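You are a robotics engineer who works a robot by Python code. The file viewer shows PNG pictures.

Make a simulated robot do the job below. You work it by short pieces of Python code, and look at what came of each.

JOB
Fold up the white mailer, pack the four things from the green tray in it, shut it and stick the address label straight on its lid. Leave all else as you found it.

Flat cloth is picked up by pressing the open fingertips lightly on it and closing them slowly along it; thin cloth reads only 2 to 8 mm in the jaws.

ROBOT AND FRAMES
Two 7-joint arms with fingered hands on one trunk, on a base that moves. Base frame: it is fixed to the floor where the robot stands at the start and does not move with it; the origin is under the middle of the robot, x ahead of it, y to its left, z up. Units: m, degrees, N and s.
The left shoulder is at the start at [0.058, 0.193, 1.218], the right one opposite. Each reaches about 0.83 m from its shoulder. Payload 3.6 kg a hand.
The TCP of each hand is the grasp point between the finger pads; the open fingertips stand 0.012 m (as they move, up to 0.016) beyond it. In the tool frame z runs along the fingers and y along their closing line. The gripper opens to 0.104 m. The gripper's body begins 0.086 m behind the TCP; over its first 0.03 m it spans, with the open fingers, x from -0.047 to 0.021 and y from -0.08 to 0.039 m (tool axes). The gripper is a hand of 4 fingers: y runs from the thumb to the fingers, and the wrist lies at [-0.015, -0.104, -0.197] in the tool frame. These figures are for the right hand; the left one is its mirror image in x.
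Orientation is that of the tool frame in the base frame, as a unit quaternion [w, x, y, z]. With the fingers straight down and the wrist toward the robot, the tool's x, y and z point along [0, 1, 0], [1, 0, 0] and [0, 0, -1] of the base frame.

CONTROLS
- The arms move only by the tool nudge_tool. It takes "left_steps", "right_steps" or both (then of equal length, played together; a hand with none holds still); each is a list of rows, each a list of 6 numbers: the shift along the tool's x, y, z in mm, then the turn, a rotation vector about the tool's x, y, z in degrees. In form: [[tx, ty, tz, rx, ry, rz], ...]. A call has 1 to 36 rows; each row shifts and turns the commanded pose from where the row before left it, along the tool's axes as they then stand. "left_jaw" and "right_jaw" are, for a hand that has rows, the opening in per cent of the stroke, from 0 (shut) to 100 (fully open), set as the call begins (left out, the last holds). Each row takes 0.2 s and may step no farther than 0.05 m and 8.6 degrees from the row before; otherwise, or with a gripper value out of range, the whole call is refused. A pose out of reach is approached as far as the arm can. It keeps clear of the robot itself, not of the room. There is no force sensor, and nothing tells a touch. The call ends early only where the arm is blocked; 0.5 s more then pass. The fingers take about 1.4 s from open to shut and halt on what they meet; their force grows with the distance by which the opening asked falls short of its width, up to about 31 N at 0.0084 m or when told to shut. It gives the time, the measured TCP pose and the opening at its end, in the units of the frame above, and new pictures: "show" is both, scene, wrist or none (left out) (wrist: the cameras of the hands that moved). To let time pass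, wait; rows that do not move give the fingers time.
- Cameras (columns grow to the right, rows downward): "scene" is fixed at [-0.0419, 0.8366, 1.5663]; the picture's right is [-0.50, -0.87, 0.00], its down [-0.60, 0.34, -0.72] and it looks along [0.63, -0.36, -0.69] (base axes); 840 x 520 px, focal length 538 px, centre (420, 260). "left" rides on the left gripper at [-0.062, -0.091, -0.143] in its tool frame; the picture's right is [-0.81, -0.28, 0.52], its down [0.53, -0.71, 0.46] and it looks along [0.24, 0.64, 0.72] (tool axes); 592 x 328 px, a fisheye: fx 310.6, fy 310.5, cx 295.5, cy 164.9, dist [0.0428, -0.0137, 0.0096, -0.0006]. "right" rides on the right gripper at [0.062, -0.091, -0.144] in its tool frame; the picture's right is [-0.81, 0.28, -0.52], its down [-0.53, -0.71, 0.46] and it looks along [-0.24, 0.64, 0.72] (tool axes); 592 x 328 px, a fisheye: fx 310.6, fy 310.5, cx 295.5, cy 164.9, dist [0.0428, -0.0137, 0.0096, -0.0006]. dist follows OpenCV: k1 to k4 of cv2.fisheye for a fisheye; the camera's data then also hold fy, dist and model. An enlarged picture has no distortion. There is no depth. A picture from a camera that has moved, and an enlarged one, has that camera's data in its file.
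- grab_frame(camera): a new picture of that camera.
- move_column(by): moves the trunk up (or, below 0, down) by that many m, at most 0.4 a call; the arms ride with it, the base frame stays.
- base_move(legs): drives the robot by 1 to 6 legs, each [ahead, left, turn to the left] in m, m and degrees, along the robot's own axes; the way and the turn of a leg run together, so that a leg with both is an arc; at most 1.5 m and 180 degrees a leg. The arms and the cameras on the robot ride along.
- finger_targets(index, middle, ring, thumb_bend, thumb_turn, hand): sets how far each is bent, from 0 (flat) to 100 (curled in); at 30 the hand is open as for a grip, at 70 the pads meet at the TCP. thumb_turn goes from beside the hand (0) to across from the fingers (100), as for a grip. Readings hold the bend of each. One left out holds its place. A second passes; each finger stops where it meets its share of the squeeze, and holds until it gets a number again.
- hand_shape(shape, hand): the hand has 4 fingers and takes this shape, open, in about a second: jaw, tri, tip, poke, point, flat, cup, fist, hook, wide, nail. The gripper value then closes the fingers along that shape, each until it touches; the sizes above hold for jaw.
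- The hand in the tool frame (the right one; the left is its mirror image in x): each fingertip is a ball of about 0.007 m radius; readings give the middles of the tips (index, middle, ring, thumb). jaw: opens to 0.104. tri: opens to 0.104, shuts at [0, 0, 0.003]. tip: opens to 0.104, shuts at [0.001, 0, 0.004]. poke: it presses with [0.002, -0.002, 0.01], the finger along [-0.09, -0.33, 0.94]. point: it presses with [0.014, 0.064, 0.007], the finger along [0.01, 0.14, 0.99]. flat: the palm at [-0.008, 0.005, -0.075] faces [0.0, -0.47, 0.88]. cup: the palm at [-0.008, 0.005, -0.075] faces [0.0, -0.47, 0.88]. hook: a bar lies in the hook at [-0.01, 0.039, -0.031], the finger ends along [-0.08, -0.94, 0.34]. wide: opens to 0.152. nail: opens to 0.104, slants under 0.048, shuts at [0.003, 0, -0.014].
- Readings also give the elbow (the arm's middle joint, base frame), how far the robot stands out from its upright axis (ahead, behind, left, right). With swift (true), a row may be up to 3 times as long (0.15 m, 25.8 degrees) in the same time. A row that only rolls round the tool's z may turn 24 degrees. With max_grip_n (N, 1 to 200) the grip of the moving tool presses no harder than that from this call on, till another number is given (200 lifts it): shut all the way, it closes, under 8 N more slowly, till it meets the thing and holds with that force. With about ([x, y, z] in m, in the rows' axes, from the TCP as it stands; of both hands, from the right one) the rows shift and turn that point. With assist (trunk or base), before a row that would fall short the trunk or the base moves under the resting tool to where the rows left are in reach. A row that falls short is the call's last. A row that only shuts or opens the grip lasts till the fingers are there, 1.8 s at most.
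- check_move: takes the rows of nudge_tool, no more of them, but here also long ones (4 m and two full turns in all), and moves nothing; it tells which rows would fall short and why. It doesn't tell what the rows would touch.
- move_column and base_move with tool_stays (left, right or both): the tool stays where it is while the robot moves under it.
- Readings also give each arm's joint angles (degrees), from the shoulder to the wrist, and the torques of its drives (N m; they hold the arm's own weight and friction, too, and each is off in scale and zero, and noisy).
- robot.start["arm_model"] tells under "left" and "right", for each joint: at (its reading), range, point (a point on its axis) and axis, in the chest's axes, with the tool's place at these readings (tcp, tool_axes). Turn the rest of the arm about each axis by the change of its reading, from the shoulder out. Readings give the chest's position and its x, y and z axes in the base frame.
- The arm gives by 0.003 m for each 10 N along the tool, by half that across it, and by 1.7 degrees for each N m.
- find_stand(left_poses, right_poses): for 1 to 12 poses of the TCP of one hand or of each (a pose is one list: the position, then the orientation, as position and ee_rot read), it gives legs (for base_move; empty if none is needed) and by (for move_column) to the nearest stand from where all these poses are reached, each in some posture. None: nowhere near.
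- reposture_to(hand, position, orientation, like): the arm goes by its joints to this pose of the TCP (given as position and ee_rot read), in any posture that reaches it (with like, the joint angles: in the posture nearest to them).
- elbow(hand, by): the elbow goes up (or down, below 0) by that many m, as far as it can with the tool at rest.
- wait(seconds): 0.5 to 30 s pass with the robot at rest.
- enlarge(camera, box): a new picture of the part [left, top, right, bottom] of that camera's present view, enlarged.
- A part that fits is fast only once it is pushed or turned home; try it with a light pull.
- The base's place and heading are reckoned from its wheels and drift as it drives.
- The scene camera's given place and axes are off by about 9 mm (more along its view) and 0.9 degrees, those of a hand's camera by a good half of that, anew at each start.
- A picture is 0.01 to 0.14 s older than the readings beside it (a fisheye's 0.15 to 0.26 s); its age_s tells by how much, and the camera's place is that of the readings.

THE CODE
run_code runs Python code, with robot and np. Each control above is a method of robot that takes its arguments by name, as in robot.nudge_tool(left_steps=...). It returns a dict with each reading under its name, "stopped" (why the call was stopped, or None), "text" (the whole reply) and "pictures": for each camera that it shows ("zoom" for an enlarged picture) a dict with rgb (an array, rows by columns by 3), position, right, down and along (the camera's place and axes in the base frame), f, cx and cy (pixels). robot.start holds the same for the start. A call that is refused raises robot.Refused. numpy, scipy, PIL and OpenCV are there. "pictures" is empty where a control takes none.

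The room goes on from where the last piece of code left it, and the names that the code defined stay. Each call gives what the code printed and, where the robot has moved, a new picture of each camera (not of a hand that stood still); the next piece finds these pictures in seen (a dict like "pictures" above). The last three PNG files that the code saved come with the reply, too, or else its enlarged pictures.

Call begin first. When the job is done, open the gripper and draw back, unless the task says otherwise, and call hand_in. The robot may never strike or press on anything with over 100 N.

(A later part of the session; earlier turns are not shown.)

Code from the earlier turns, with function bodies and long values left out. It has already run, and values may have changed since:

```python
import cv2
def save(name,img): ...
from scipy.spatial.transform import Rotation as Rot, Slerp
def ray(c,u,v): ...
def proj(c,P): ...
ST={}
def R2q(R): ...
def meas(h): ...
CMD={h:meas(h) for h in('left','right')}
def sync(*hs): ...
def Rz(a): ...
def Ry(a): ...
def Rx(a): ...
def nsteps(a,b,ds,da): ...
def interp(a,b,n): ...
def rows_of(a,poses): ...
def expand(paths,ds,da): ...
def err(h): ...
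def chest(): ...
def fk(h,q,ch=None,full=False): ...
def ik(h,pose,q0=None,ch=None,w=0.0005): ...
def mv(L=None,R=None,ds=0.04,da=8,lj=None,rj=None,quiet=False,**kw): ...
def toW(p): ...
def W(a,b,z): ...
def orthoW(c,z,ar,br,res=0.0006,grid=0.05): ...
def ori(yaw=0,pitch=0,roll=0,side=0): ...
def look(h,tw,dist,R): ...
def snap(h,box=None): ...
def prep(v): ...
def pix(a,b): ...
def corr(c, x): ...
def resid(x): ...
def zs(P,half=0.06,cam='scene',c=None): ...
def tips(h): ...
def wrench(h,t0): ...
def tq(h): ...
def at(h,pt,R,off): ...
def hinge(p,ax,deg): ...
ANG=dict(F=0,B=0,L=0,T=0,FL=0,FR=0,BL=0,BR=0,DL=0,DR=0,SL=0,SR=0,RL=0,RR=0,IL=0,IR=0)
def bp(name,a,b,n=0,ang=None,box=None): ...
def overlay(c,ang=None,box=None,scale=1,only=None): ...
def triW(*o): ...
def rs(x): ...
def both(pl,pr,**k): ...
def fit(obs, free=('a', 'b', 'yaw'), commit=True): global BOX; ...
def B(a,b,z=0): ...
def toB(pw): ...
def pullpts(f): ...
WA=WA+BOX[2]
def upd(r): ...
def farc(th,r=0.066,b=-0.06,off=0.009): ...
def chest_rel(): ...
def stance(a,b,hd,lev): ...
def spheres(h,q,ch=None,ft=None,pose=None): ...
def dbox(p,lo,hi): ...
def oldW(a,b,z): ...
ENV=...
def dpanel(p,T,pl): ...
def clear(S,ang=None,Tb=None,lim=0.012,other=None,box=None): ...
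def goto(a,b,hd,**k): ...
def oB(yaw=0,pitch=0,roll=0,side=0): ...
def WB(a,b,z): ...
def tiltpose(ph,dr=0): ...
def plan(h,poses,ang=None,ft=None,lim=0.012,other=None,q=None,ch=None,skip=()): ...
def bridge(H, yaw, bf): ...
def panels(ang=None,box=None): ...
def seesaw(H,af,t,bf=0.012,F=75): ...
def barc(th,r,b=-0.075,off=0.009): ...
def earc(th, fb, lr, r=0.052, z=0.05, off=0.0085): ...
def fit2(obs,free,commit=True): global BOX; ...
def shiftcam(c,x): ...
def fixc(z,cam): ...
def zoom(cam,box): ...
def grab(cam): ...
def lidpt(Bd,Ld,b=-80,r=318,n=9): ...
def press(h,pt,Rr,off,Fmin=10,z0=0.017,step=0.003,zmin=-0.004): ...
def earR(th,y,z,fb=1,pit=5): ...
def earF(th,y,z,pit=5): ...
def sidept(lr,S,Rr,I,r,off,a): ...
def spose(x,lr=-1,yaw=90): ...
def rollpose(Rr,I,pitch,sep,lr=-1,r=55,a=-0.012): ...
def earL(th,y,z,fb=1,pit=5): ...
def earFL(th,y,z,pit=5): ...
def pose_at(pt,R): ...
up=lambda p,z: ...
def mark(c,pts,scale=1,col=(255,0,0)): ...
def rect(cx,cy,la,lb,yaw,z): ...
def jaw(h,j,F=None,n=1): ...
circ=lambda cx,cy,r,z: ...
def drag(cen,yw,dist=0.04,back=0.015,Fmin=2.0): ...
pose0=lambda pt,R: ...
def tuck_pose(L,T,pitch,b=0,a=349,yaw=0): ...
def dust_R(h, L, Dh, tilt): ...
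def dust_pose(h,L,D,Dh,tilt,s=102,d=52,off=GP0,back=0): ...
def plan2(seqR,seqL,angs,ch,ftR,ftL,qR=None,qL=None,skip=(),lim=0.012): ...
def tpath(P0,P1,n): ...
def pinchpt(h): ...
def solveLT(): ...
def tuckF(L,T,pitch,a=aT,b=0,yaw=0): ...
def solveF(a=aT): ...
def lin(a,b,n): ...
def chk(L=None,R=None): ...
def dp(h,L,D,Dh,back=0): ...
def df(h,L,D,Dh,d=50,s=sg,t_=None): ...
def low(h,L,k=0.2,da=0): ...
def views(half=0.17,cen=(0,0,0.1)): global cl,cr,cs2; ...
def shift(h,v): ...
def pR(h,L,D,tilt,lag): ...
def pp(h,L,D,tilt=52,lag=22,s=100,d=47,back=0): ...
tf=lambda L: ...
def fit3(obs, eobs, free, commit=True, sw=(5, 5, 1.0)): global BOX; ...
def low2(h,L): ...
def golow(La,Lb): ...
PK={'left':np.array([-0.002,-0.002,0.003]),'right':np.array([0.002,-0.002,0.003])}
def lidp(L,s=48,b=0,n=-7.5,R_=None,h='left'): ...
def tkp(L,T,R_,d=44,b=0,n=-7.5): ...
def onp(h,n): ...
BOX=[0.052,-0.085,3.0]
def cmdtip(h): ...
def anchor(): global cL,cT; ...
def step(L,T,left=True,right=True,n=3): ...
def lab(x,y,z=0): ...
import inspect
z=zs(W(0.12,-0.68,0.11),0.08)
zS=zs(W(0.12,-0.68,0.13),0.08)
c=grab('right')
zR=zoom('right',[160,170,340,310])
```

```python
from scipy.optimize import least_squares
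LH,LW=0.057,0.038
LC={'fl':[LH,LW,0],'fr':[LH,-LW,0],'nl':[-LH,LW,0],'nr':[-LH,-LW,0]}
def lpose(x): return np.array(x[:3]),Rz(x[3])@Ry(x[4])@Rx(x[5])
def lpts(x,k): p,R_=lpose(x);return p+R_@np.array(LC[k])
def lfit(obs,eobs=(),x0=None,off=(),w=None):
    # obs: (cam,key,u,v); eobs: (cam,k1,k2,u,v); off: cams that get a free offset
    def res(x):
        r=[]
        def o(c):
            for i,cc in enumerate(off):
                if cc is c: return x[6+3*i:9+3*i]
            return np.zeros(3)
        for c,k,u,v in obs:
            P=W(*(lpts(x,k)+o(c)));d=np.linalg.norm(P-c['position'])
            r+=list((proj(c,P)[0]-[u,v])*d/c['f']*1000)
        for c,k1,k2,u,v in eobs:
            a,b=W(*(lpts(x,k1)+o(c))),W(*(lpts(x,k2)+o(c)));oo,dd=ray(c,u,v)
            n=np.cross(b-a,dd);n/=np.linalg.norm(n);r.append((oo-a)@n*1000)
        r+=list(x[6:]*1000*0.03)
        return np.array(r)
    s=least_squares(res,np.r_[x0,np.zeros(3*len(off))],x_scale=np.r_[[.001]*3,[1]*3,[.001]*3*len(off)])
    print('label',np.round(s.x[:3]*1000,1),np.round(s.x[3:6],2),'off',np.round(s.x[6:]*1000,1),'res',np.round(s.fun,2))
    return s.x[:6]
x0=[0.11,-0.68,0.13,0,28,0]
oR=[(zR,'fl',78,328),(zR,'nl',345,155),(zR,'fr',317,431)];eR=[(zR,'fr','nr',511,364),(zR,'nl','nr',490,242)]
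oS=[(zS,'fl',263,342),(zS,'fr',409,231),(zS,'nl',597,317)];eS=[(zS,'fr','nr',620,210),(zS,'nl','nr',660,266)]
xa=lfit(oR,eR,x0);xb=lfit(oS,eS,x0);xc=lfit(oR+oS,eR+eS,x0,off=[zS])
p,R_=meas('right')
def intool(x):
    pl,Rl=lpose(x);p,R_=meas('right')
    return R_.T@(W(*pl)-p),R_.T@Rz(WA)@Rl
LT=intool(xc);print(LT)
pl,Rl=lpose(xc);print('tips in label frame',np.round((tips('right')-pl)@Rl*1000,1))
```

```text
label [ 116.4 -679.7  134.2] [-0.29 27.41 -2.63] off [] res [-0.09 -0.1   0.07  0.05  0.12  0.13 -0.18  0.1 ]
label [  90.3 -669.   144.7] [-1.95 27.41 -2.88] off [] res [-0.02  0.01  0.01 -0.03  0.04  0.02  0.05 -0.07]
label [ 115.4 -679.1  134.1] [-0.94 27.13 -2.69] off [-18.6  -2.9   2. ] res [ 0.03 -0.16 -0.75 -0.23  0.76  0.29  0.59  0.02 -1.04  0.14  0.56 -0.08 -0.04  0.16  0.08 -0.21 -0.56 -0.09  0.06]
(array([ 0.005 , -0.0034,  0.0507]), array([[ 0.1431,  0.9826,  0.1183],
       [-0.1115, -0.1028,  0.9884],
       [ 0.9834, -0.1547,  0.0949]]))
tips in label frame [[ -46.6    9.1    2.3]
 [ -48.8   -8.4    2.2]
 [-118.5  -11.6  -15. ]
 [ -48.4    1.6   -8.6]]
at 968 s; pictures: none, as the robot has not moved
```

```python
PIN=np.array([-0.0475,0,0])
def labpose(hfar,slope,b=-0.018,afar=0.057,yaw=0):
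    # label with its far edge centre at box (afar,b,hfar)
    Rl=Rz(BOX[2]+yaw)@Ry(slope);pl=B(afar,b,hfar)-Rl@np.array([LH,0,0]);return pl,Rl
def hand4(pl,Rl,LT_=None):
    t,Rt=LT_ or LT
    R_=Rz(WA)@Rl@Rt.T
    return (W(*pl)-R_@t,R_)
ENV.pop('label',None)
ftR=ST['right_fingertips'];ftL=ST['left_fingertips']
for st in[(-0.504,-0.2,0.5),(-0.52,-0.10,0.5),(-0.54,-0.05,0),(-0.54,-0.08,10)]:
    ch=stance(*st,-0.05);print(st)
    ps=[hand4(*labpose(0.12,27)),hand4(*labpose(0.085,22)),hand4(*labpose(0.0765,20)),hand4(*labpose(0.0765,16))]
    plan('right',ps,ANG,ftR,0.015,ch=ch)
for p_ in ps: print(toB(toW(p_[0])),np.round(Rz(-WA)@p_[1],2).tolist())
```

```text
(-0.504, -0.2, 0.5)
  r 0 [25, -21, -39, 94, -117, -43, 89]  {}
  r 1 [30, -15, -42, 82, -123, -54, 104]  {}
  r 2 [31, -14, -44, 78, -125, -58, 109]  {'thumb-F': 9}
  r 3 [33, -13, -45, 73, -128, -64, 115]  {'thumb-F': 1, 'thumb-L': 8, 'thumb-T': 9}
(-0.52, -0.1, 0.5)
  r 0 [21, -16, -26, 107, -112, -28, 87]  {}
  r 1 [25, -6, -32, 96, -121, -42, 107]  {}
  r 2 [26, -4, -34, 92, -123, -47, 112]  {'thumb-F': 9}
  r 3 [28, -2, -37, 87, -127, -53, 119]  {'thumb-F': 1, 'thumb-L': 8, 'thumb-T': 9}
(-0.54, -0.05, 0)
  r 0 [22, -15, -18, 109, -107, -20, 86]  {}
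  r 1 [26, -2, -27, 98, -118, -37, 110]  {}
  r 2 [27, 0, -29, 94, -121, -42, 116]  {'thumb-F': 9}
  r 3 [29, 2, -32, 89, -125, -49, 123]  {'thumb-F': 1, 'thumb-L': 8, 'thumb-T': 9}
(-0.54, -0.08, 10)
  r 0 [20, -15, -13, 113, -108, -24, 86]  {}
  r 1 [22, -3, -20, 102, -119, -40, 108]  {}
  r 2 [23, -1, -22, 98, -122, -45, 113]  {'thumb-F': 9}
  r 3 [25, 1, -25, 93, -126, -51, 120]  {'thumb-F': 1, 'thumb-L': 8, 'thumb-T': 9}
[-0.0401 -0.0154  0.1672] [[0.15, 0.35, 0.92], [0.99, -0.09, -0.12], [0.04, 0.93, -0.36]]
[-0.0439 -0.0154  0.1236] [[0.14, 0.27, 0.95], [0.99, -0.09, -0.12], [0.06, 0.96, -0.28]]
[-0.0452 -0.0154  0.1116] [[0.14, 0.24, 0.96], [0.99, -0.09, -0.12], [0.06, 0.97, -0.25]]
[-0.0474 -0.0154  0.1043] [[0.14, 0.17, 0.98], [0.99, -0.1, -0.12], [0.07, 0.98, -0.18]]
at 968 s; pictures: none, as the robot has not moved
```

```python
mv(R=shift('right',[-0.005,0.02,0.02]),ds=0.008)
goto(-0.525,-0.085,0.5)
c=grab('left');save('l.png',overlay(c,ANG,2))
print(toW(meas('right')[0]),toW(meas('left')[0]))
```

```text
right W [ 0.0623 -0.6573  0.1775] err [-2.8 -0.6  0.4] [-0.   0.1 -0.2] w 0.0 J [22.3, 27.5, 22.5, 99.5, -27.9, 5.8, 57.7]
base None [-0.5192 -0.0857 -0.7804] 0.10910798253495102
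Traceback (most recent call last):
  File "code199", line 3, in <module>
    c=grab('left');save('l.png',overlay(c,ANG,2))
                                ~~~~~~~^^^^^^^^^
  File "code21", line 31, in overlay
    for n,(T,pl) in panels(ang,box).items():
                    ~~~~~~^^^^^^^^^
  File "code49", line 4, in panels
    A=dict(ANG);A.update(ang or {});P=_panels0(ang,box)
                                      ~~~~~~~~^^^^^^^^^
  File "code21", line 10, in panels
    T0=np.eye(4);T0[:3,:3]=Rz(box[2]);T0[:3,3]=[box[0],box[1],ZC]
                              ~~~^^^
TypeError: 'int' object is not subscriptable
at 971 s; pictures: scene, right, left
```

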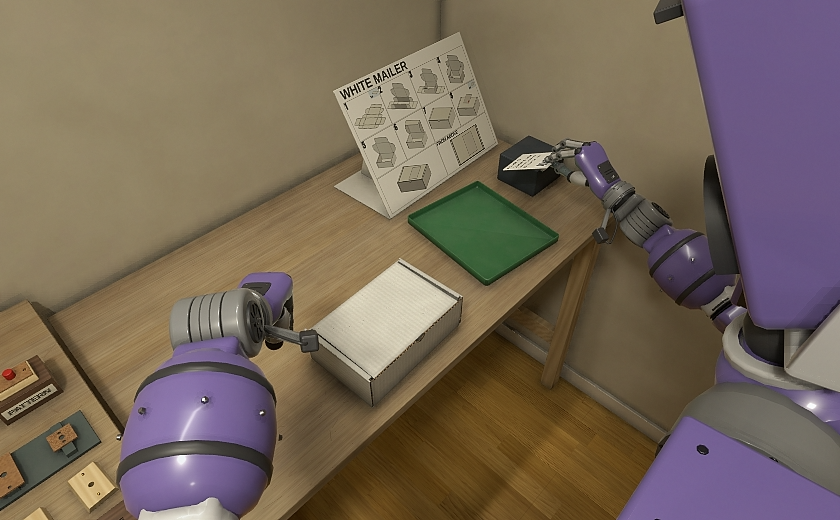

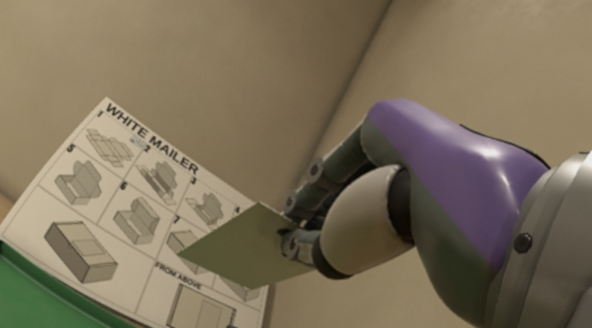

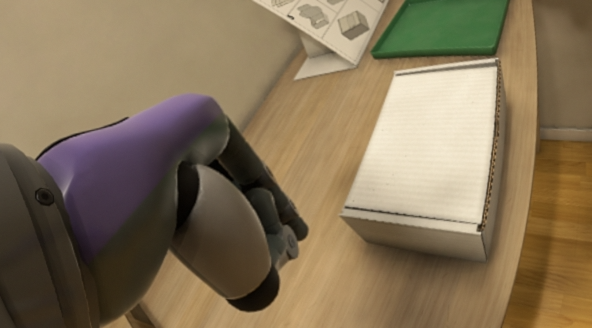

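```python
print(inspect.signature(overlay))
zS=zs(WB(0,0,0.06),0.14);save('z.png',zS['rgb'])
zL=zoom('left',[310,40,540,270]);save('zl.png',zL['rgb'])
save('o.png',overlay(zL,ANG,scale=1.5))
P=panels(ANG)
for k in('L','RL','RR','SL','SR','F','B'):
    T,pl=P[k];pl=np.array(pl)
    print(k,np.round([toB((T@np.r_[q,0,1])[:3])*1000 for q in pl],1).tolist())
```

```text
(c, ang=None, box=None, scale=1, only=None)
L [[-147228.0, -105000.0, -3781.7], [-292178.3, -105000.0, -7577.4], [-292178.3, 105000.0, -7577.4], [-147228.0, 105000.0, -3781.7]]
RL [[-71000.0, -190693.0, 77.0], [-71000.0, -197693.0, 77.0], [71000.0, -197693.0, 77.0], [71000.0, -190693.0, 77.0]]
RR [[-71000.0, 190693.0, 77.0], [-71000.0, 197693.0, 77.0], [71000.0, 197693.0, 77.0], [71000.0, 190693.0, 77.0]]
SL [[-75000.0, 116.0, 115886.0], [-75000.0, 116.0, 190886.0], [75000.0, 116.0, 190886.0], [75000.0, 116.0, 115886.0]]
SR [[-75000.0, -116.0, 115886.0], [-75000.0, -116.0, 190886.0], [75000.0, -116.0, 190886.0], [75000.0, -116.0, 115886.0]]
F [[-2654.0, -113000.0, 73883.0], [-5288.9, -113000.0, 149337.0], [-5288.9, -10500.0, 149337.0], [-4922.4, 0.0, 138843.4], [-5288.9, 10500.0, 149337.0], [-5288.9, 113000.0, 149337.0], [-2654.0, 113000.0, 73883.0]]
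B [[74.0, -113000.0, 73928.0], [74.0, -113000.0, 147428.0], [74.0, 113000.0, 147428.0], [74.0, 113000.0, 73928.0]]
at 971 s; pictures: z.png, zl.png, o.png
```

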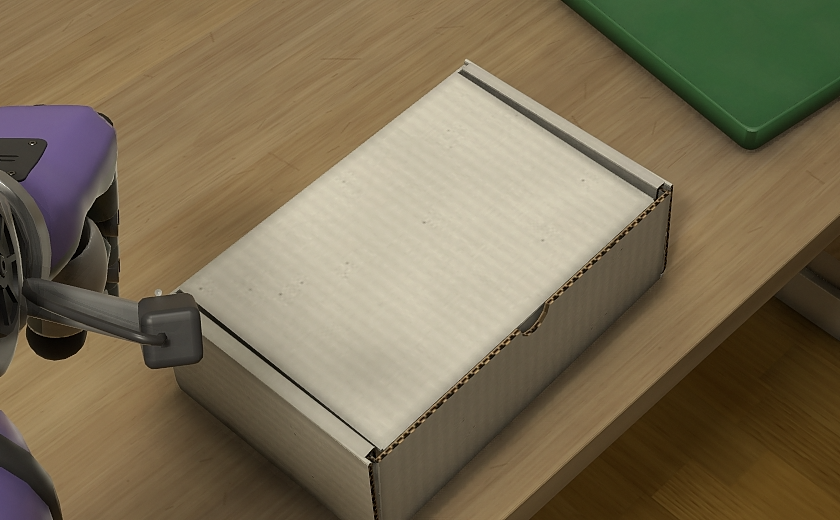

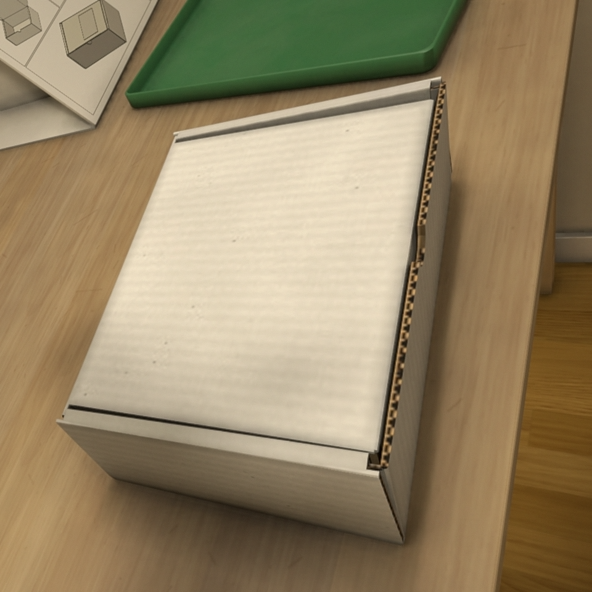

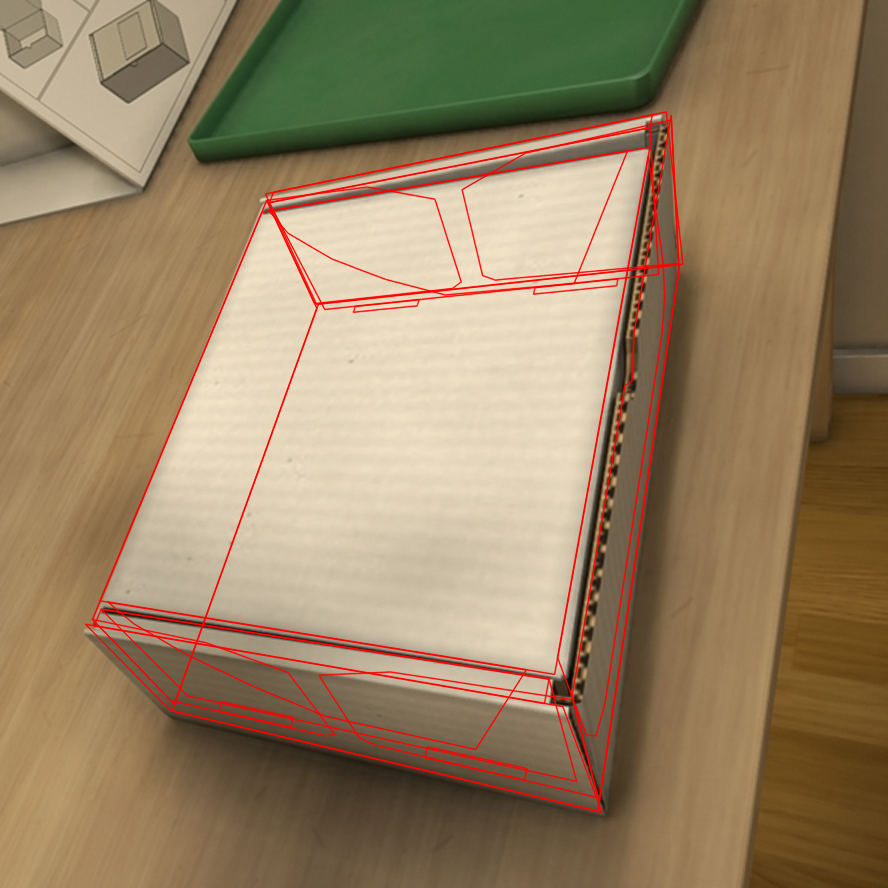

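```python
hov=hand4(*labpose(0.115,24))
p0=CMD['right']
mid=(W(0.0,-0.33,0.18),interp(p0,hov,2)[0][1])
path=interp(p0,mid,8)+interp(mid,hov,8)
chk(R=path+interp(hov,hand4(*labpose(0.0765,19)),3))
plan('right',path[1::2],ANG,ftR,0.02,other=spheres('left',ST['left_joint angles']))
print(toW(hov[0]),toW(p0[0]))
```

```text
every row is in reach
right fingertips at the last pose, as now bent (base frame): [[0.49, 0.563, 0.891], [0.493, 0.546, 0.892], [0.428, 0.519, 0.898], [0.488, 0.554, 0.882]]
  r 0 [19, 22, 20, 108, -30, 1, 55]  {}
  r 1 [17, 15, 17, 115, -33, -2, 52]  {}
  r 2 [16, 8, 12, 121, -37, -4, 48]  {}
  r 3 [14, -1, 8, 125, -42, -4, 44]  {}
  r 4 [14, -12, 4, 123, -49, 0, 39]  {}
  r 5 [14, -21, -1, 119, -16, 5, -3]  {}
  r 6 [14, -21, -10, 113, 30, 13, -53]  {}
  r 7 [17, -20, -19, 105, 42, 23, -67]  {}
[ 0.0205 -0.1054  0.1571] [ 0.0441 -0.5428  0.1776]
at 971 s; pictures: scene
```

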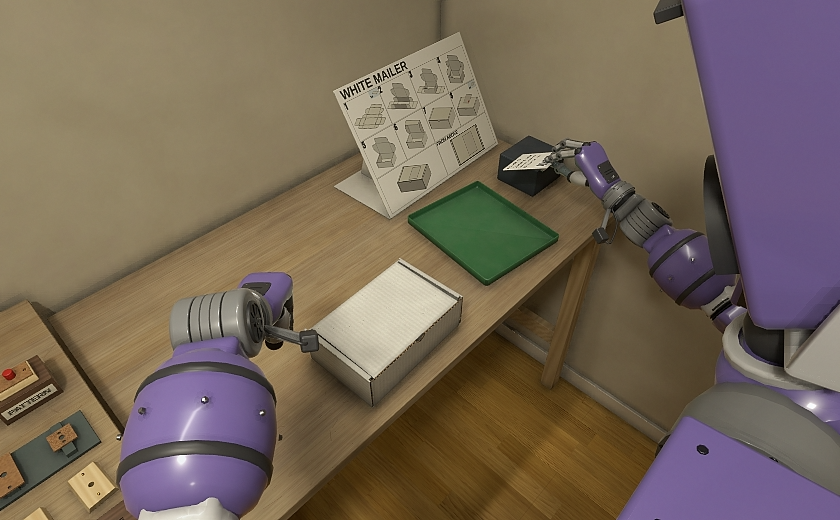

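```python
mv(R=mid,ds=0.014)
zR=zoom('right',[160,170,340,310]);save('zr.png',zR['rgb'])
hovH=(hov[0]+[0,0,0.02],hov[1])
chk(R=interp(CMD['right'],hovH,14))
```

```text
right W [ 0.0003 -0.3302  0.1806] err [ 0.4 -0.1  0.6] [-0.   0.1  0.1] w 0.0 J [14.1, -0.9, 7.3, 124.9, -40.0, -4.5, 41.4]
every row is in reach
right fingertips at the last pose, as now bent (base frame): [[0.493, 0.565, 0.959], [0.495, 0.548, 0.96], [0.432, 0.521, 0.972], [0.489, 0.557, 0.951]]
at 975 s; pictures: scene, right, zr.png
```

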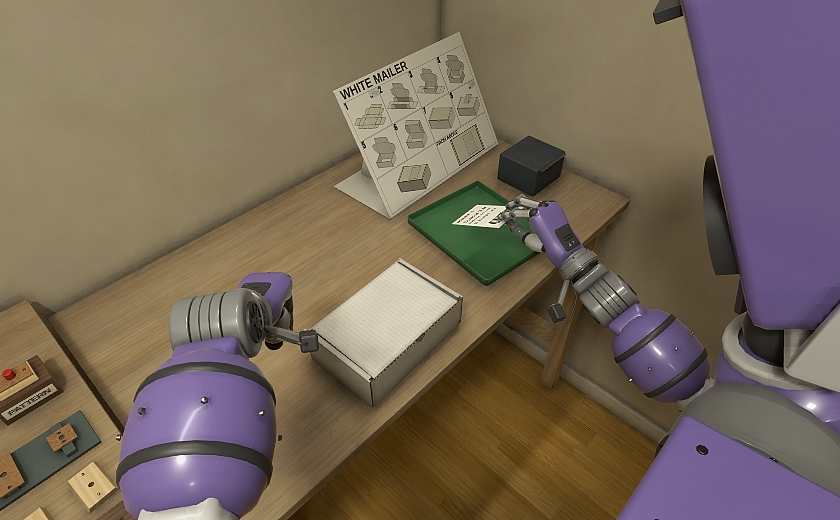

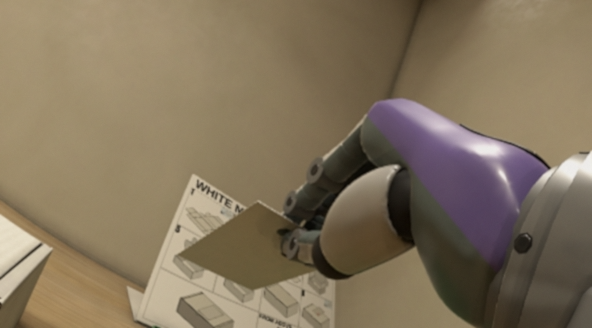

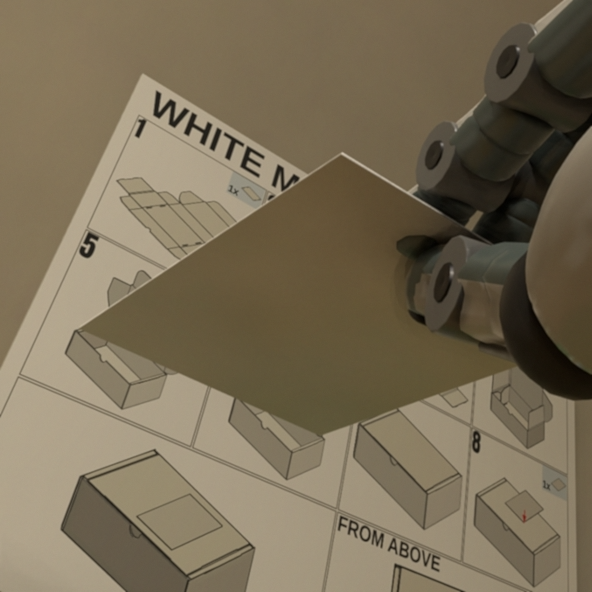

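```python
mv(R=hovH,ds=0.01)
zR=zoom('right',[160,170,340,310]);save('zr.png',zR['rgb'])
zS=zs(WB(0,0,0.09),0.13);save('z.png',zS['rgb'])
c=grab('left');save('l.png',cv2.resize(c['rgb'],None,fx=2,fy=2,interpolation=cv2.INTER_CUBIC))
```

```text
right W [ 0.0204 -0.105   0.1759] err [-0.2  0.4 -1.2] [-0.   0.3 -0.3] w 0.0 J [37.7, 9.2, -48.2, 108.3, -87.7, -58.3, 83.8]
at 980 s; pictures: scene, right, zr.png, z.png, l.png
```

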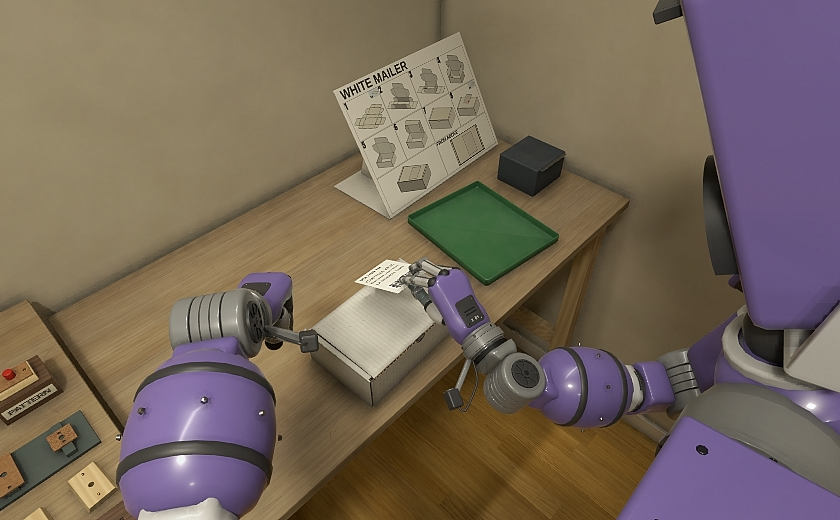

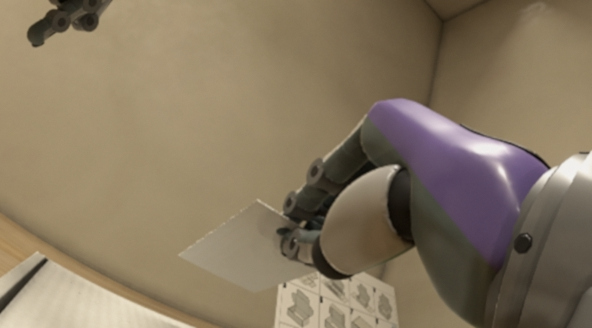

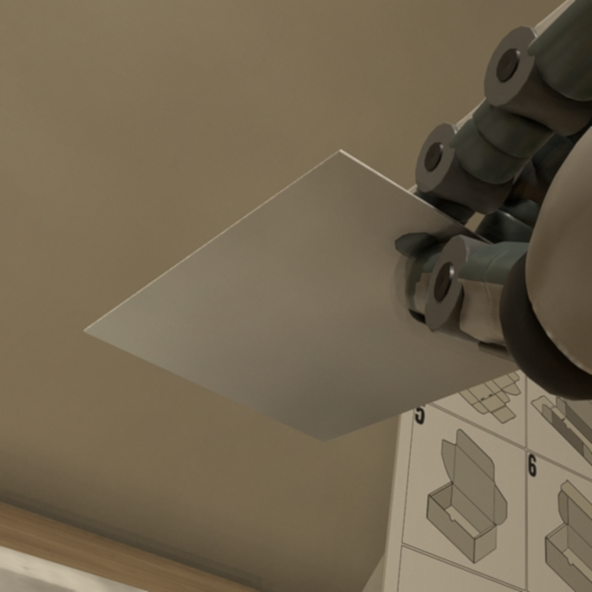

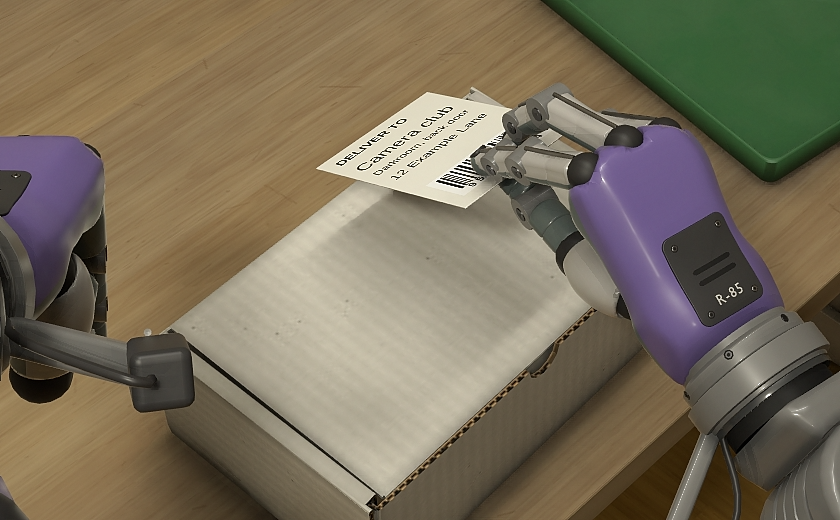

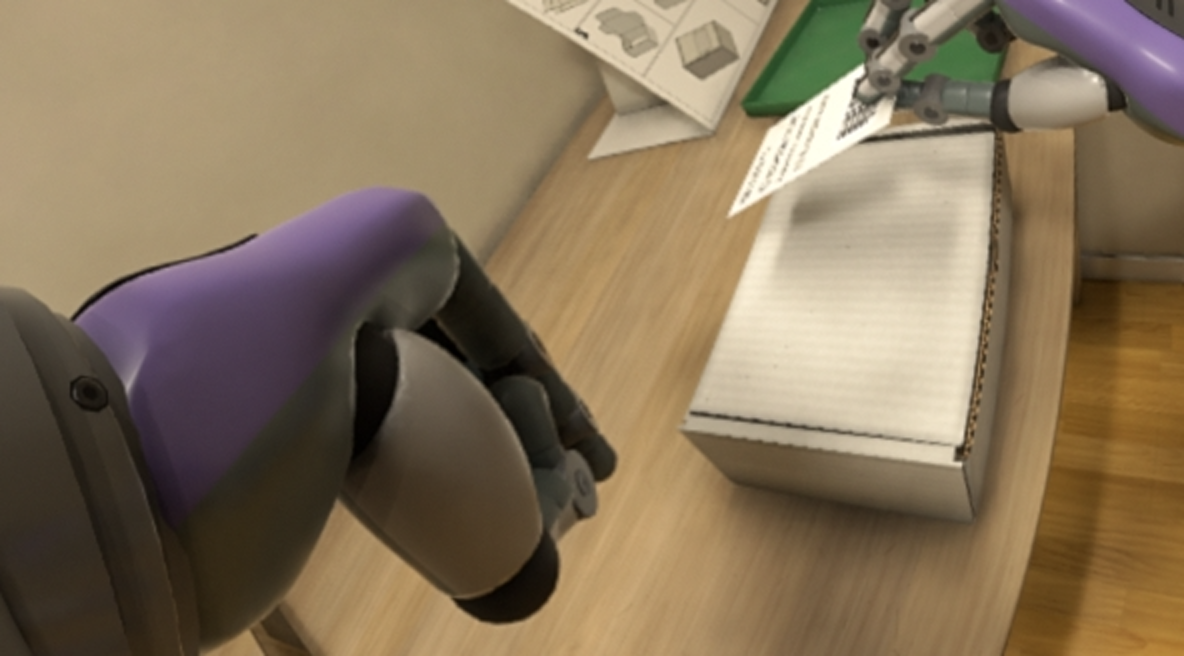

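```python
oR=[(zR,'fl',84,330),(zR,'nl',340,150),(zR,'fr',325,441)];eR=[(zR,'fr','nr',517,370),(zR,'nl','nr',492,242)]
oS=[(zS,'fl',316,168),(zS,'fr',428,92),(zS,'nl',466,208)];eS=[(zS,'fr','nr',510,109),(zS,'nl','nr',498,185)]
x0=[0.07,-0.11,0.16,0,24,0]
xa=lfit(oR,eR,x0);xb=lfit(oS,eS,x0);xc=lfit(oR+oS,eR+eS,x0,off=[zS])
LT=intool(xc);print(LT)
pl,Rl=lpose(xc);print('tips in label frame',np.round((tips('right')-pl)@Rl*1000,1))
pr=hand4(*labpose(0.0765,19))
for yw,pt in[(-45,10),(-60,10),(-70,15),(-80,20)]:
    print(yw,pt)
    plan2([pr,pr],[at('left',B(0.040,-0.018,z),oB(yw,pt),PK['left']) for z in(0.13,0.088)],[ANG,ANG],None,ftR,ftL,lim=0.03,skip=('-L','-F','-T','-B','-D','-I','-R','-S'))
```

```text
label [  65.5 -106.8  155.8] [ 0.66 24.5   1.09] off [] res [-0.04  0.01  0.08 -0.1   0.06 -0.   -0.05  0.16]
label [  59.9 -106.8  160.1] [-0.52 24.6   1.7 ] off [] res [-0.   -0.08 -0.01  0.13  0.05  0.14 -0.1  -0.11]
label [  65.6 -106.6  155.8] [ 0.07 24.43  1.41] off [-1.8 -3.7 -1. ] res [ 0.33 -0.16 -0.7  -0.51  0.44  0.4   0.26  0.26 -0.85  0.05  0.61  0.03  0.04  0.28 -0.25 -0.13 -0.05 -0.11 -0.03]
(array([ 0.0041, -0.0049,  0.0491]), array([[ 0.1167,  0.9896,  0.084 ],
       [-0.111 , -0.071 ,  0.9913],
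       [ 0.9869, -0.125 ,  0.1015]]))
tips in label frame [[ -45.3    8.5    3.6]
 [ -47.9   -8.2    4.2]
 [-116.5  -14.7  -13.1]
 [ -46.6    1.7   -6.6]]
-45 10
  r 0 [38, 12, -53, 94, -102, -62, 106]  {}
  l 0 [108, 27, -89, 84, 65, -41, 22]  {}
  r 1 [38, 12, -53, 94, -102, -62, 106]  {'idxtip~thumb': 27}
  l 1 [104, 26, -90, 81, 62, -37, 22]  {}
-60 10
  r 0 [38, 12, -53, 94, -102, -62, 106]  {}
  l 0 [106, 25, -85, 75, 89, -41, -13]  {}
  r 1 [38, 12, -53, 94, -102, -62, 106]  {}
  l 1 [102, 24, -85, 73, 88, -38, -16]  {}
-70 15
  r 0 [38, 12, -53, 94, -102, -62, 106]  {}
  l 0 [103, 25, -79, 70, 104, -43, -38]  {}
  r 1 [38, 12, -53, 94, -102, -62, 106]  {}
  l 1 [98, 24, -79, 66, 104, -41, -43]  {}
-80 20
  r 0 [38, 12, -53, 94, -102, -62, 106]  {}
  l 0 [99, 22, -73, 60, 117, -52, -60]  {}
  r 1 [38, 12, -53, 94, -102, -62, 106]  {}
  l 1 [96, 20, -72, 56, 117, -51, -66]  {}
at 980 s; pictures: none, as the robot has not moved
```

```python
mv(R=hand4(*labpose(0.088,21)),ds=0.008)
zR=zoom('right',[160,170,340,310]);save('zr.png',zR['rgb'])
zS=zs(WB(0,0,0.08),0.115);save('z.png',zS['rgb'])
zL=zoom('left',[325,40,525,240]);save('zl.png',zL['rgb'])
```

```text
right W [ 0.0219 -0.1063  0.1269] err [1.4 0.4 1.2] [ 0.   0.  -0.1] w 0.0 J [38.1, 12.3, -51.5, 98.0, -97.7, -60.2, 100.2]
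at 982 s; pictures: scene, right, zr.png, z.png, zl.png
```

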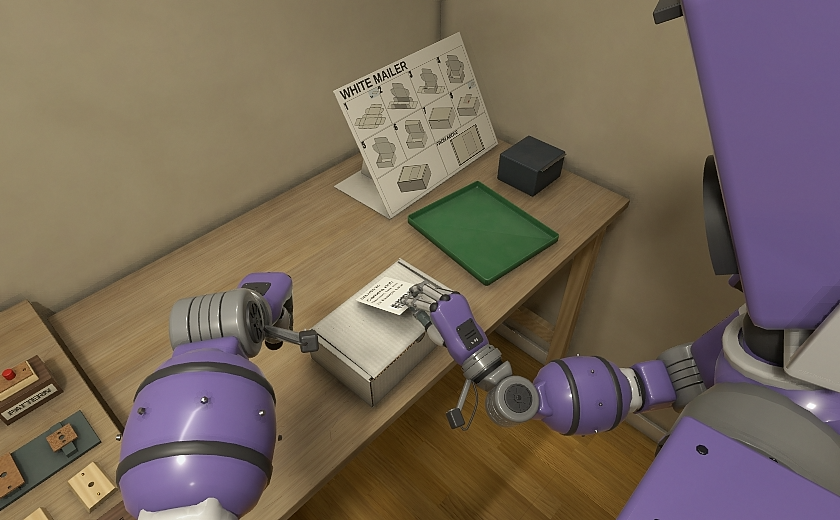

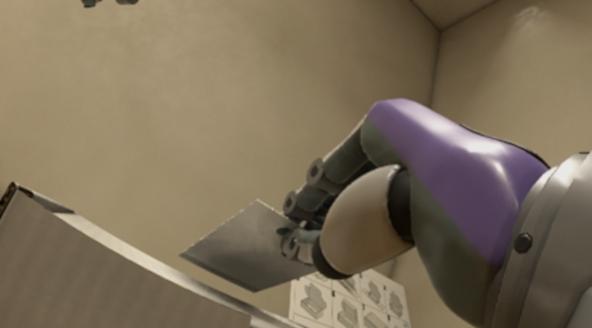

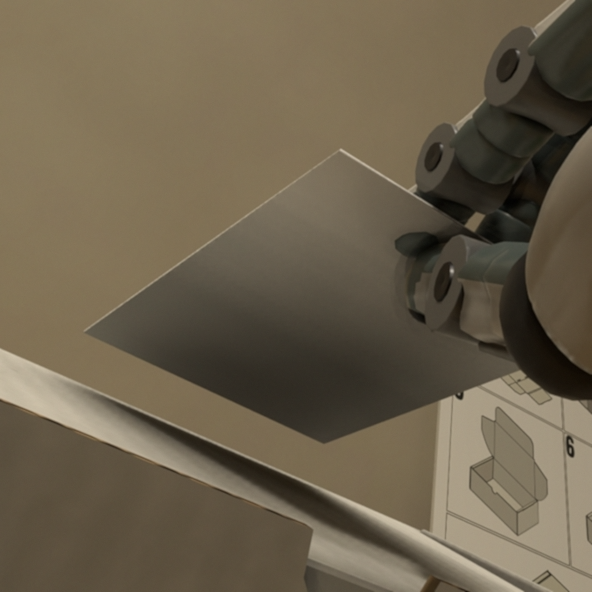

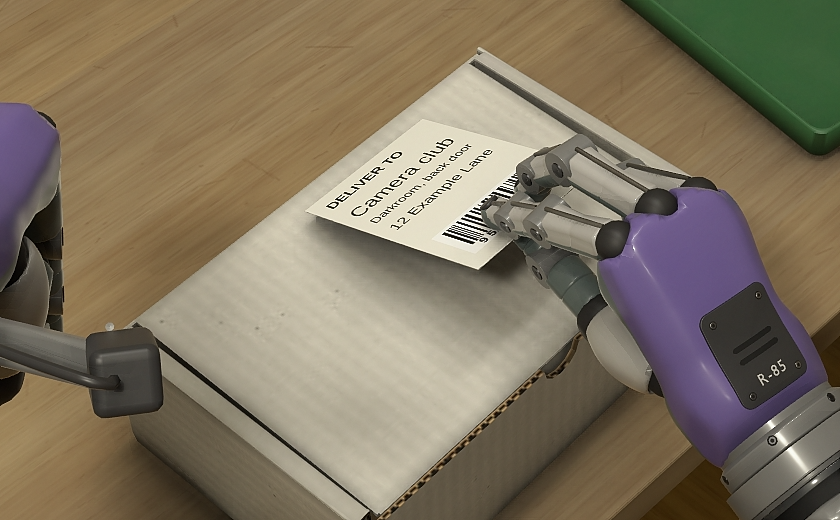

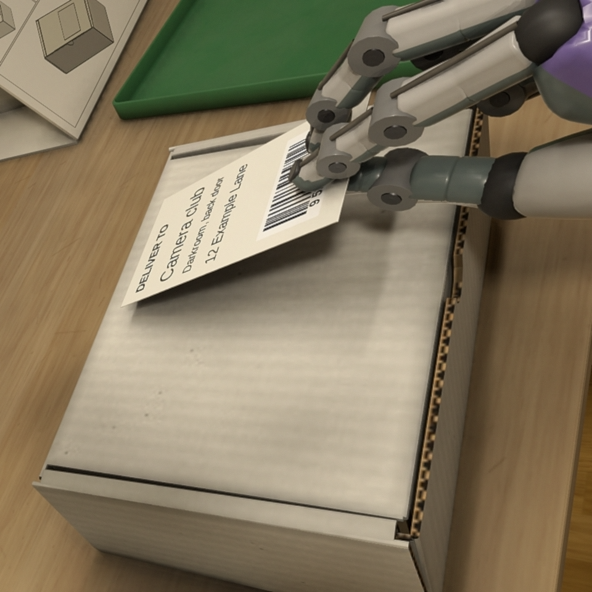

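```python
from scipy.ndimage import map_coordinates,gaussian_filter
def edgepts(c,p0,p1,n=12,w=5,sign=0,sig=0.8):
    g=gaussian_filter(c['rgb'].astype(float).mean(2),sig);p0=np.array(p0,float);p1=np.array(p1,float)
    d=(p1-p0)/np.linalg.norm(p1-p0);nr=np.array([-d[1],d[0]]);out=[]
    ts=np.arange(-w,w+.01,0.1)
    for f in np.linspace(0,1,n):
        q=p0+(p1-p0)*f;v=0
        for k in(-2,-1,0,1,2):
            P=q+d*k+ts[:,None]*nr;v=v+map_coordinates(g,[P[:,1],P[:,0]],order=3,prefilter=False)
        gr=np.gradient(v);gr=np.abs(gr) if sign==0 else gr*sign
        out.append(q+nr*ts[np.argmax(gr)])
    out=np.array(out);s_=(out-p0)@d;t_=(out-p0)@nr
    r=least_squares(lambda x:x[0]+x[1]*s_-t_,[0,0],loss='soft_l1',f_scale=0.2);k=np.abs(r.fun)<0.7
    return out[k]
# sign: + if brightness rises toward the right-hand side of the direction p0->p1 (image, y down)
LIDC={'bl':[0.0745,0.105,0.0755],'br':[0.0745,-0.105,0.0755],'fl':[-0.071,0.105,0.0717],'fr':[-0.071,-0.105,0.0717]}
E=[]
def add(c,obj,k1,k2,p0,p1,sign=0,w=4,n=12):
    P=edgepts(c,p0,p1,n,w,sign);E.append((c,obj,k1,k2,P));print(obj,k1,k2,len(P),end='; ')
add(zS,'lid','bl','br',(150,308),(300,192),1);add(zS,'lid','bl','br',(415,104),(462,68),1,n=5)
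add(zS,'lid','bl','fl',(172,346),(360,502),-1);add(zS,'lid','br','fr',(480,71),(565,133),1)
add(zS,'lab','fl','fr',(312,207),(412,125),1);add(zS,'lab','fl','nl',(318,215),(470,267),-1);add(zS,'lab','fr','nr',(428,121),(530,149),1);add(zS,'lab','nl','nr',(484,265),(506,246),-1,n=4)
add(zL,'lid','bl','br',(52,452),(165,165),1,n=20);add(zL,'lid','bl','fl',(60,467),(395,515),-1);add(zL,'lid','br','fr',(180,158),(245,146),1,n=6)
add(zL,'lab','fl','fr',(126,294),(163,203),1);add(zL,'lab','fl','nl',(135,301),(330,224),-1);add(zL,'lab','fr','nr',(175,193),(298,126),1);add(zL,'lab','nl','nr',(339,215),(346,186),-1,n=4)
def jfit(E,x0,b0=None,wt=1):
    cams=[]
    for e in E:
        if not any(e[0] is c for c in cams): cams.append(e[0])
    rays=[np.array([ray(e[0],*p)[1] for p in e[4]]) for e in E]
    def res(x):
        r=[]
        for e,dd in zip(E,rays):
            i=[j for j,c in enumerate(cams) if c is e[0]][0];cx=x[9+6*i:15+6*i]
            oo=e[0]['position']+cx[:3];dd=dd@Rot.from_rotvec(np.radians(cx[3:])).as_matrix().T
            f=(lambda k:W(*lpts(x,k))) if e[1]=='lab' else (lambda k:W(*(np.array([x[6],x[7],0])+Rz(x[8])@np.array(LIDC[k]))))
            a,b=f(e[2]),f(e[3]);n=np.cross(b-a,dd);n/=np.linalg.norm(n,axis=1)[:,None]
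            r+=list(n@(oo-a)*1000/0.15/np.sqrt(len(dd)/3))
        for i,c in enumerate(cams):
            cx=x[9+6*i:15+6*i];s_=(0.008,0.8) if c['position'][2]>1.5 else (0.003,0.4)
            r+=list(cx[:3]/s_[0])+list(cx[3:]/s_[1])
        return np.array(r)
    X=np.r_[x0,b0 or BOX,np.zeros(6*len(cams))]
    s=least_squares(res,X,x_scale=np.r_[[.001]*3,[1]*3,.001,.001,1,([.001]*3+[1]*3)*len(cams)])
    x=s.x;C=np.linalg.inv(s.jac.T@s.jac);v=np.zeros(len(x));v[3]=1;v[8]=-1
    rel=(x[:3]-[x[6],x[7],0])@Rz(x[8])
    print('\nlabel',np.round(x[:3]*1000,1),np.round(x[3:6],2),'box',np.round(x[6:8]*1000,1),round(x[8],2),'| rel',np.round(rel*1000,1),'dyaw %.2f +- %.2f'%(x[3]-x[8],np.sqrt(v@C@v)),'rms',np.sqrt(np.mean(s.fun**2)).round(2))
    print(' corners',{k:np.round((lpts(x,k)-[x[6],x[7],0])@Rz(x[8])*1000,1).tolist() for k in LC})
    print(' cams',np.round(x[9:].reshape(-1,6)*[1000,1000,1000,1,1,1],1).tolist())
    return x
x0=[0.066,-0.107,0.108,2,21,0]
x=jfit(E,x0);jfit([e for e in E if e[0] is zS],x0);jfit([e for e in E if e[0] is zL],x0)
def showE(c,sc=1.5):
    im=cv2.resize(c['rgb'],None,fx=sc,fy=sc,interpolation=cv2.INTER_CUBIC)
    for e in E:
        if e[0] is c:
            for p in e[4]: cv2.circle(im,tuple(np.round((p+.5)*sc-.5).astype(int).tolist()),2,(255,0,0) if e[1]=='lab' else (0,0,255),-1)
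    return im
save('a.png',showE(zS));save('b.png',showE(zL))
oR=[(zR,'fl',85,331),(zR,'nl',340,149),(zR,'fr',325,443)];eR=[(zR,'fr','nr',517,371),(zR,'nl','nr',492,242)]
xa=lfit(oR,eR,x0)
```

```text
lid bl br 12; lid bl br 5; lid bl fl 12; lid br fr 11; lab fl fr 12; lab fl nl 12; lab fr nr 12; lab nl nr 4; lid bl br 20; lid bl fl 12; lid br fr 6; lab fl fr 12; lab fl nl 12; lab fr nr 12; lab nl nr 4; 
label [  64.8 -100.7  114. ] [ 2.1  22.17  0.82] box [ 64.1 -86.5] 2.01 | rel [  0.2 -14.3 114. ] dyaw 0.09 +- 0.25 rms 0.68
 corners {'fl': [53.2, 23.8, 93.0], 'fr': [52.9, -52.2, 92.0], 'nl': [-52.4, 23.7, 136.0], 'nr': [-52.7, -52.3, 135.0]}
 cams [[6.4, -4.7, 3.1, 0.1, 0.6, 0.9], [-0.9, 0.7, 1.8, 0.6, -0.3, -0.3]]

label [  52.8 -109.5  105.7] [ 1.01 22.6  -0.2 ] box [ 46.4 -90.5] 1.37 | rel [  6.  -19.2 105.7] dyaw -0.35 +- 0.50 rms 0.36
 corners {'fl': [58.8, 18.5, 83.7], 'fr': [58.5, -57.5, 83.9], 'nl': [-46.4, 19.2, 127.5], 'nr': [-46.8, -56.8, 127.7]}
 cams [[-0.0, 0.0, -0.2, -0.5, 0.8, 0.0]]

label [  66.2 -104.9  110.5] [ 2.58 22.09  0.4 ] box [ 61.6 -87.8] 2.58 | rel [  3.8 -17.3 110.5] dyaw -0.00 +- 0.35 rms 0.11
 corners {'fl': [56.8, 20.7, 89.3], 'fr': [56.6, -55.3, 88.8], 'nl': [-48.9, 20.7, 132.2], 'nr': [-49.1, -55.3, 131.7]}
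 cams [[0.0, 0.0, -0.4, -0.0, 0.0, -0.0]]
label [  69.9 -106.2  107.7] [ 2.17 21.5  -0.12] off [] res [-0.07 -0.02  0.09 -0.08  0.09  0.03 -0.09  0.17]
at 982 s; pictures: a.png, b.png
```

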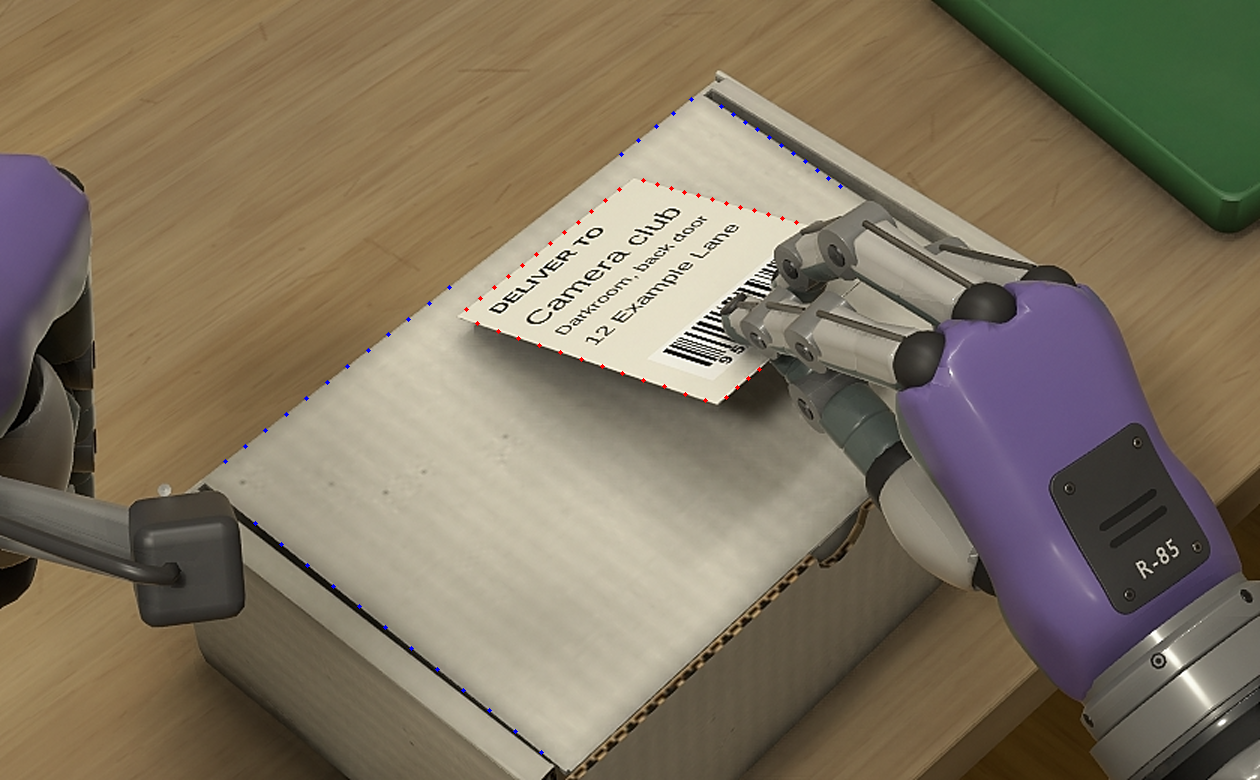

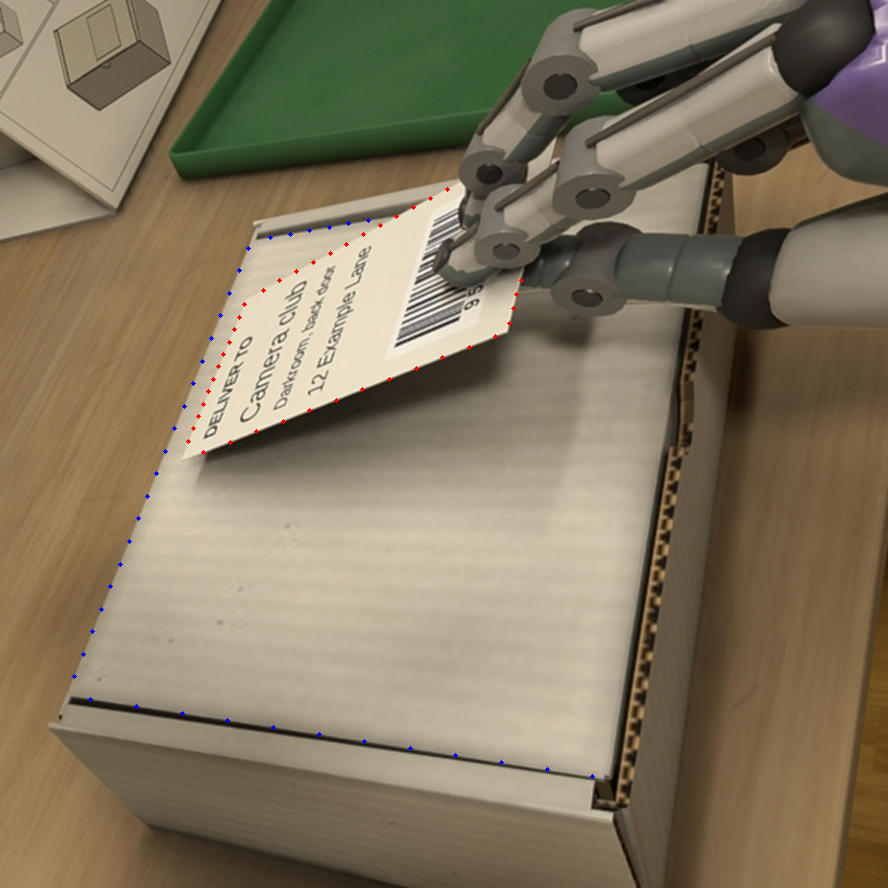

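```python
BOX[0],BOX[1],BOX[2]=0.0625,-0.0878,2.3
def onb(c,u,v,b):
    o,d=ray(c,u,v);ob=toB(toW(o));db=(d@Rz(WA))@Rz(BOX[2]);return ob+db*(b-ob[1])/db[1]
for u,v,b in[(360,190,-0.014),(393,198,-0.003),(440,178,-0.009),(505,186,-0.006),(560,183,-0.003)]: print(np.round(onb(zL,u,v,b)*1000,1))
print(np.round([toB(t)*1000 for t in tips('right')],1))
print([(n,np.round(toB(p)*1000).tolist(),r) for n,p,r in spheres('right',ST['right_joint angles']) if 'thumb' in n])
RP=oB(-55,10)
def lp(a,b,z,R_=None): return at('left',B(a,b,z),RP if R_ is None else R_,PK['left'])
chk(L=interp(CMD['left'],lp(0.042,-0.018,0.14),6)+[lp(0.042,-0.018,0.085)])
mv(L=[lp(0.042,0.02,0.17),lp(0.042,-0.018,0.125)],ds=0.025)
c=grab('left');save('l.png',cv2.resize(c['rgb'],None,fx=2,fy=2,interpolation=cv2.INTER_CUBIC))
print(np.round(toB(tips('left')[0])*1000,1))
```

```text
[-48.4 -14.  114.2]
[-61.5  -3.  118.2]
[-75.4  -9.  119.4]
[-93.6  -6.  114.5]
[-107.9   -3.   115.7]
[[ -35.9  -10.   129.2]
 [ -38.3  -26.7  130.7]
 [-108.5  -32.8  139.2]
 [ -40.8  -16.8  120.1]]
[('thumb', [-117.0, -0.0, 112.0], 0.017), ('thumb', [-98.0, -4.0, 111.0], 0.017), ('thumb', [-79.0, -8.0, 112.0], 0.009), ('thumb', [-60.0, -12.0, 115.0], 0.009), ('thumbtip', [-41.0, -15.0, 120.0], 0.007)]
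every row is in reach
left fingertips at the last pose, as now bent (base frame): [[0.571, 0.58, 0.865], [0.566, 0.597, 0.913], [0.572, 0.613, 0.921], [0.559, 0.584, 0.908]]
left W [ 0.108  -0.1038  0.1271] err [ 0.3  0.3 -1.2] [-0.2  0.2  0.1] w 0.0 J [106.7, 26.0, -86.0, 77.9, 81.4, -39.7, -1.8]
[ 44.6 -20.6 124. ]
at 985 s; pictures: scene, left, l.png
```

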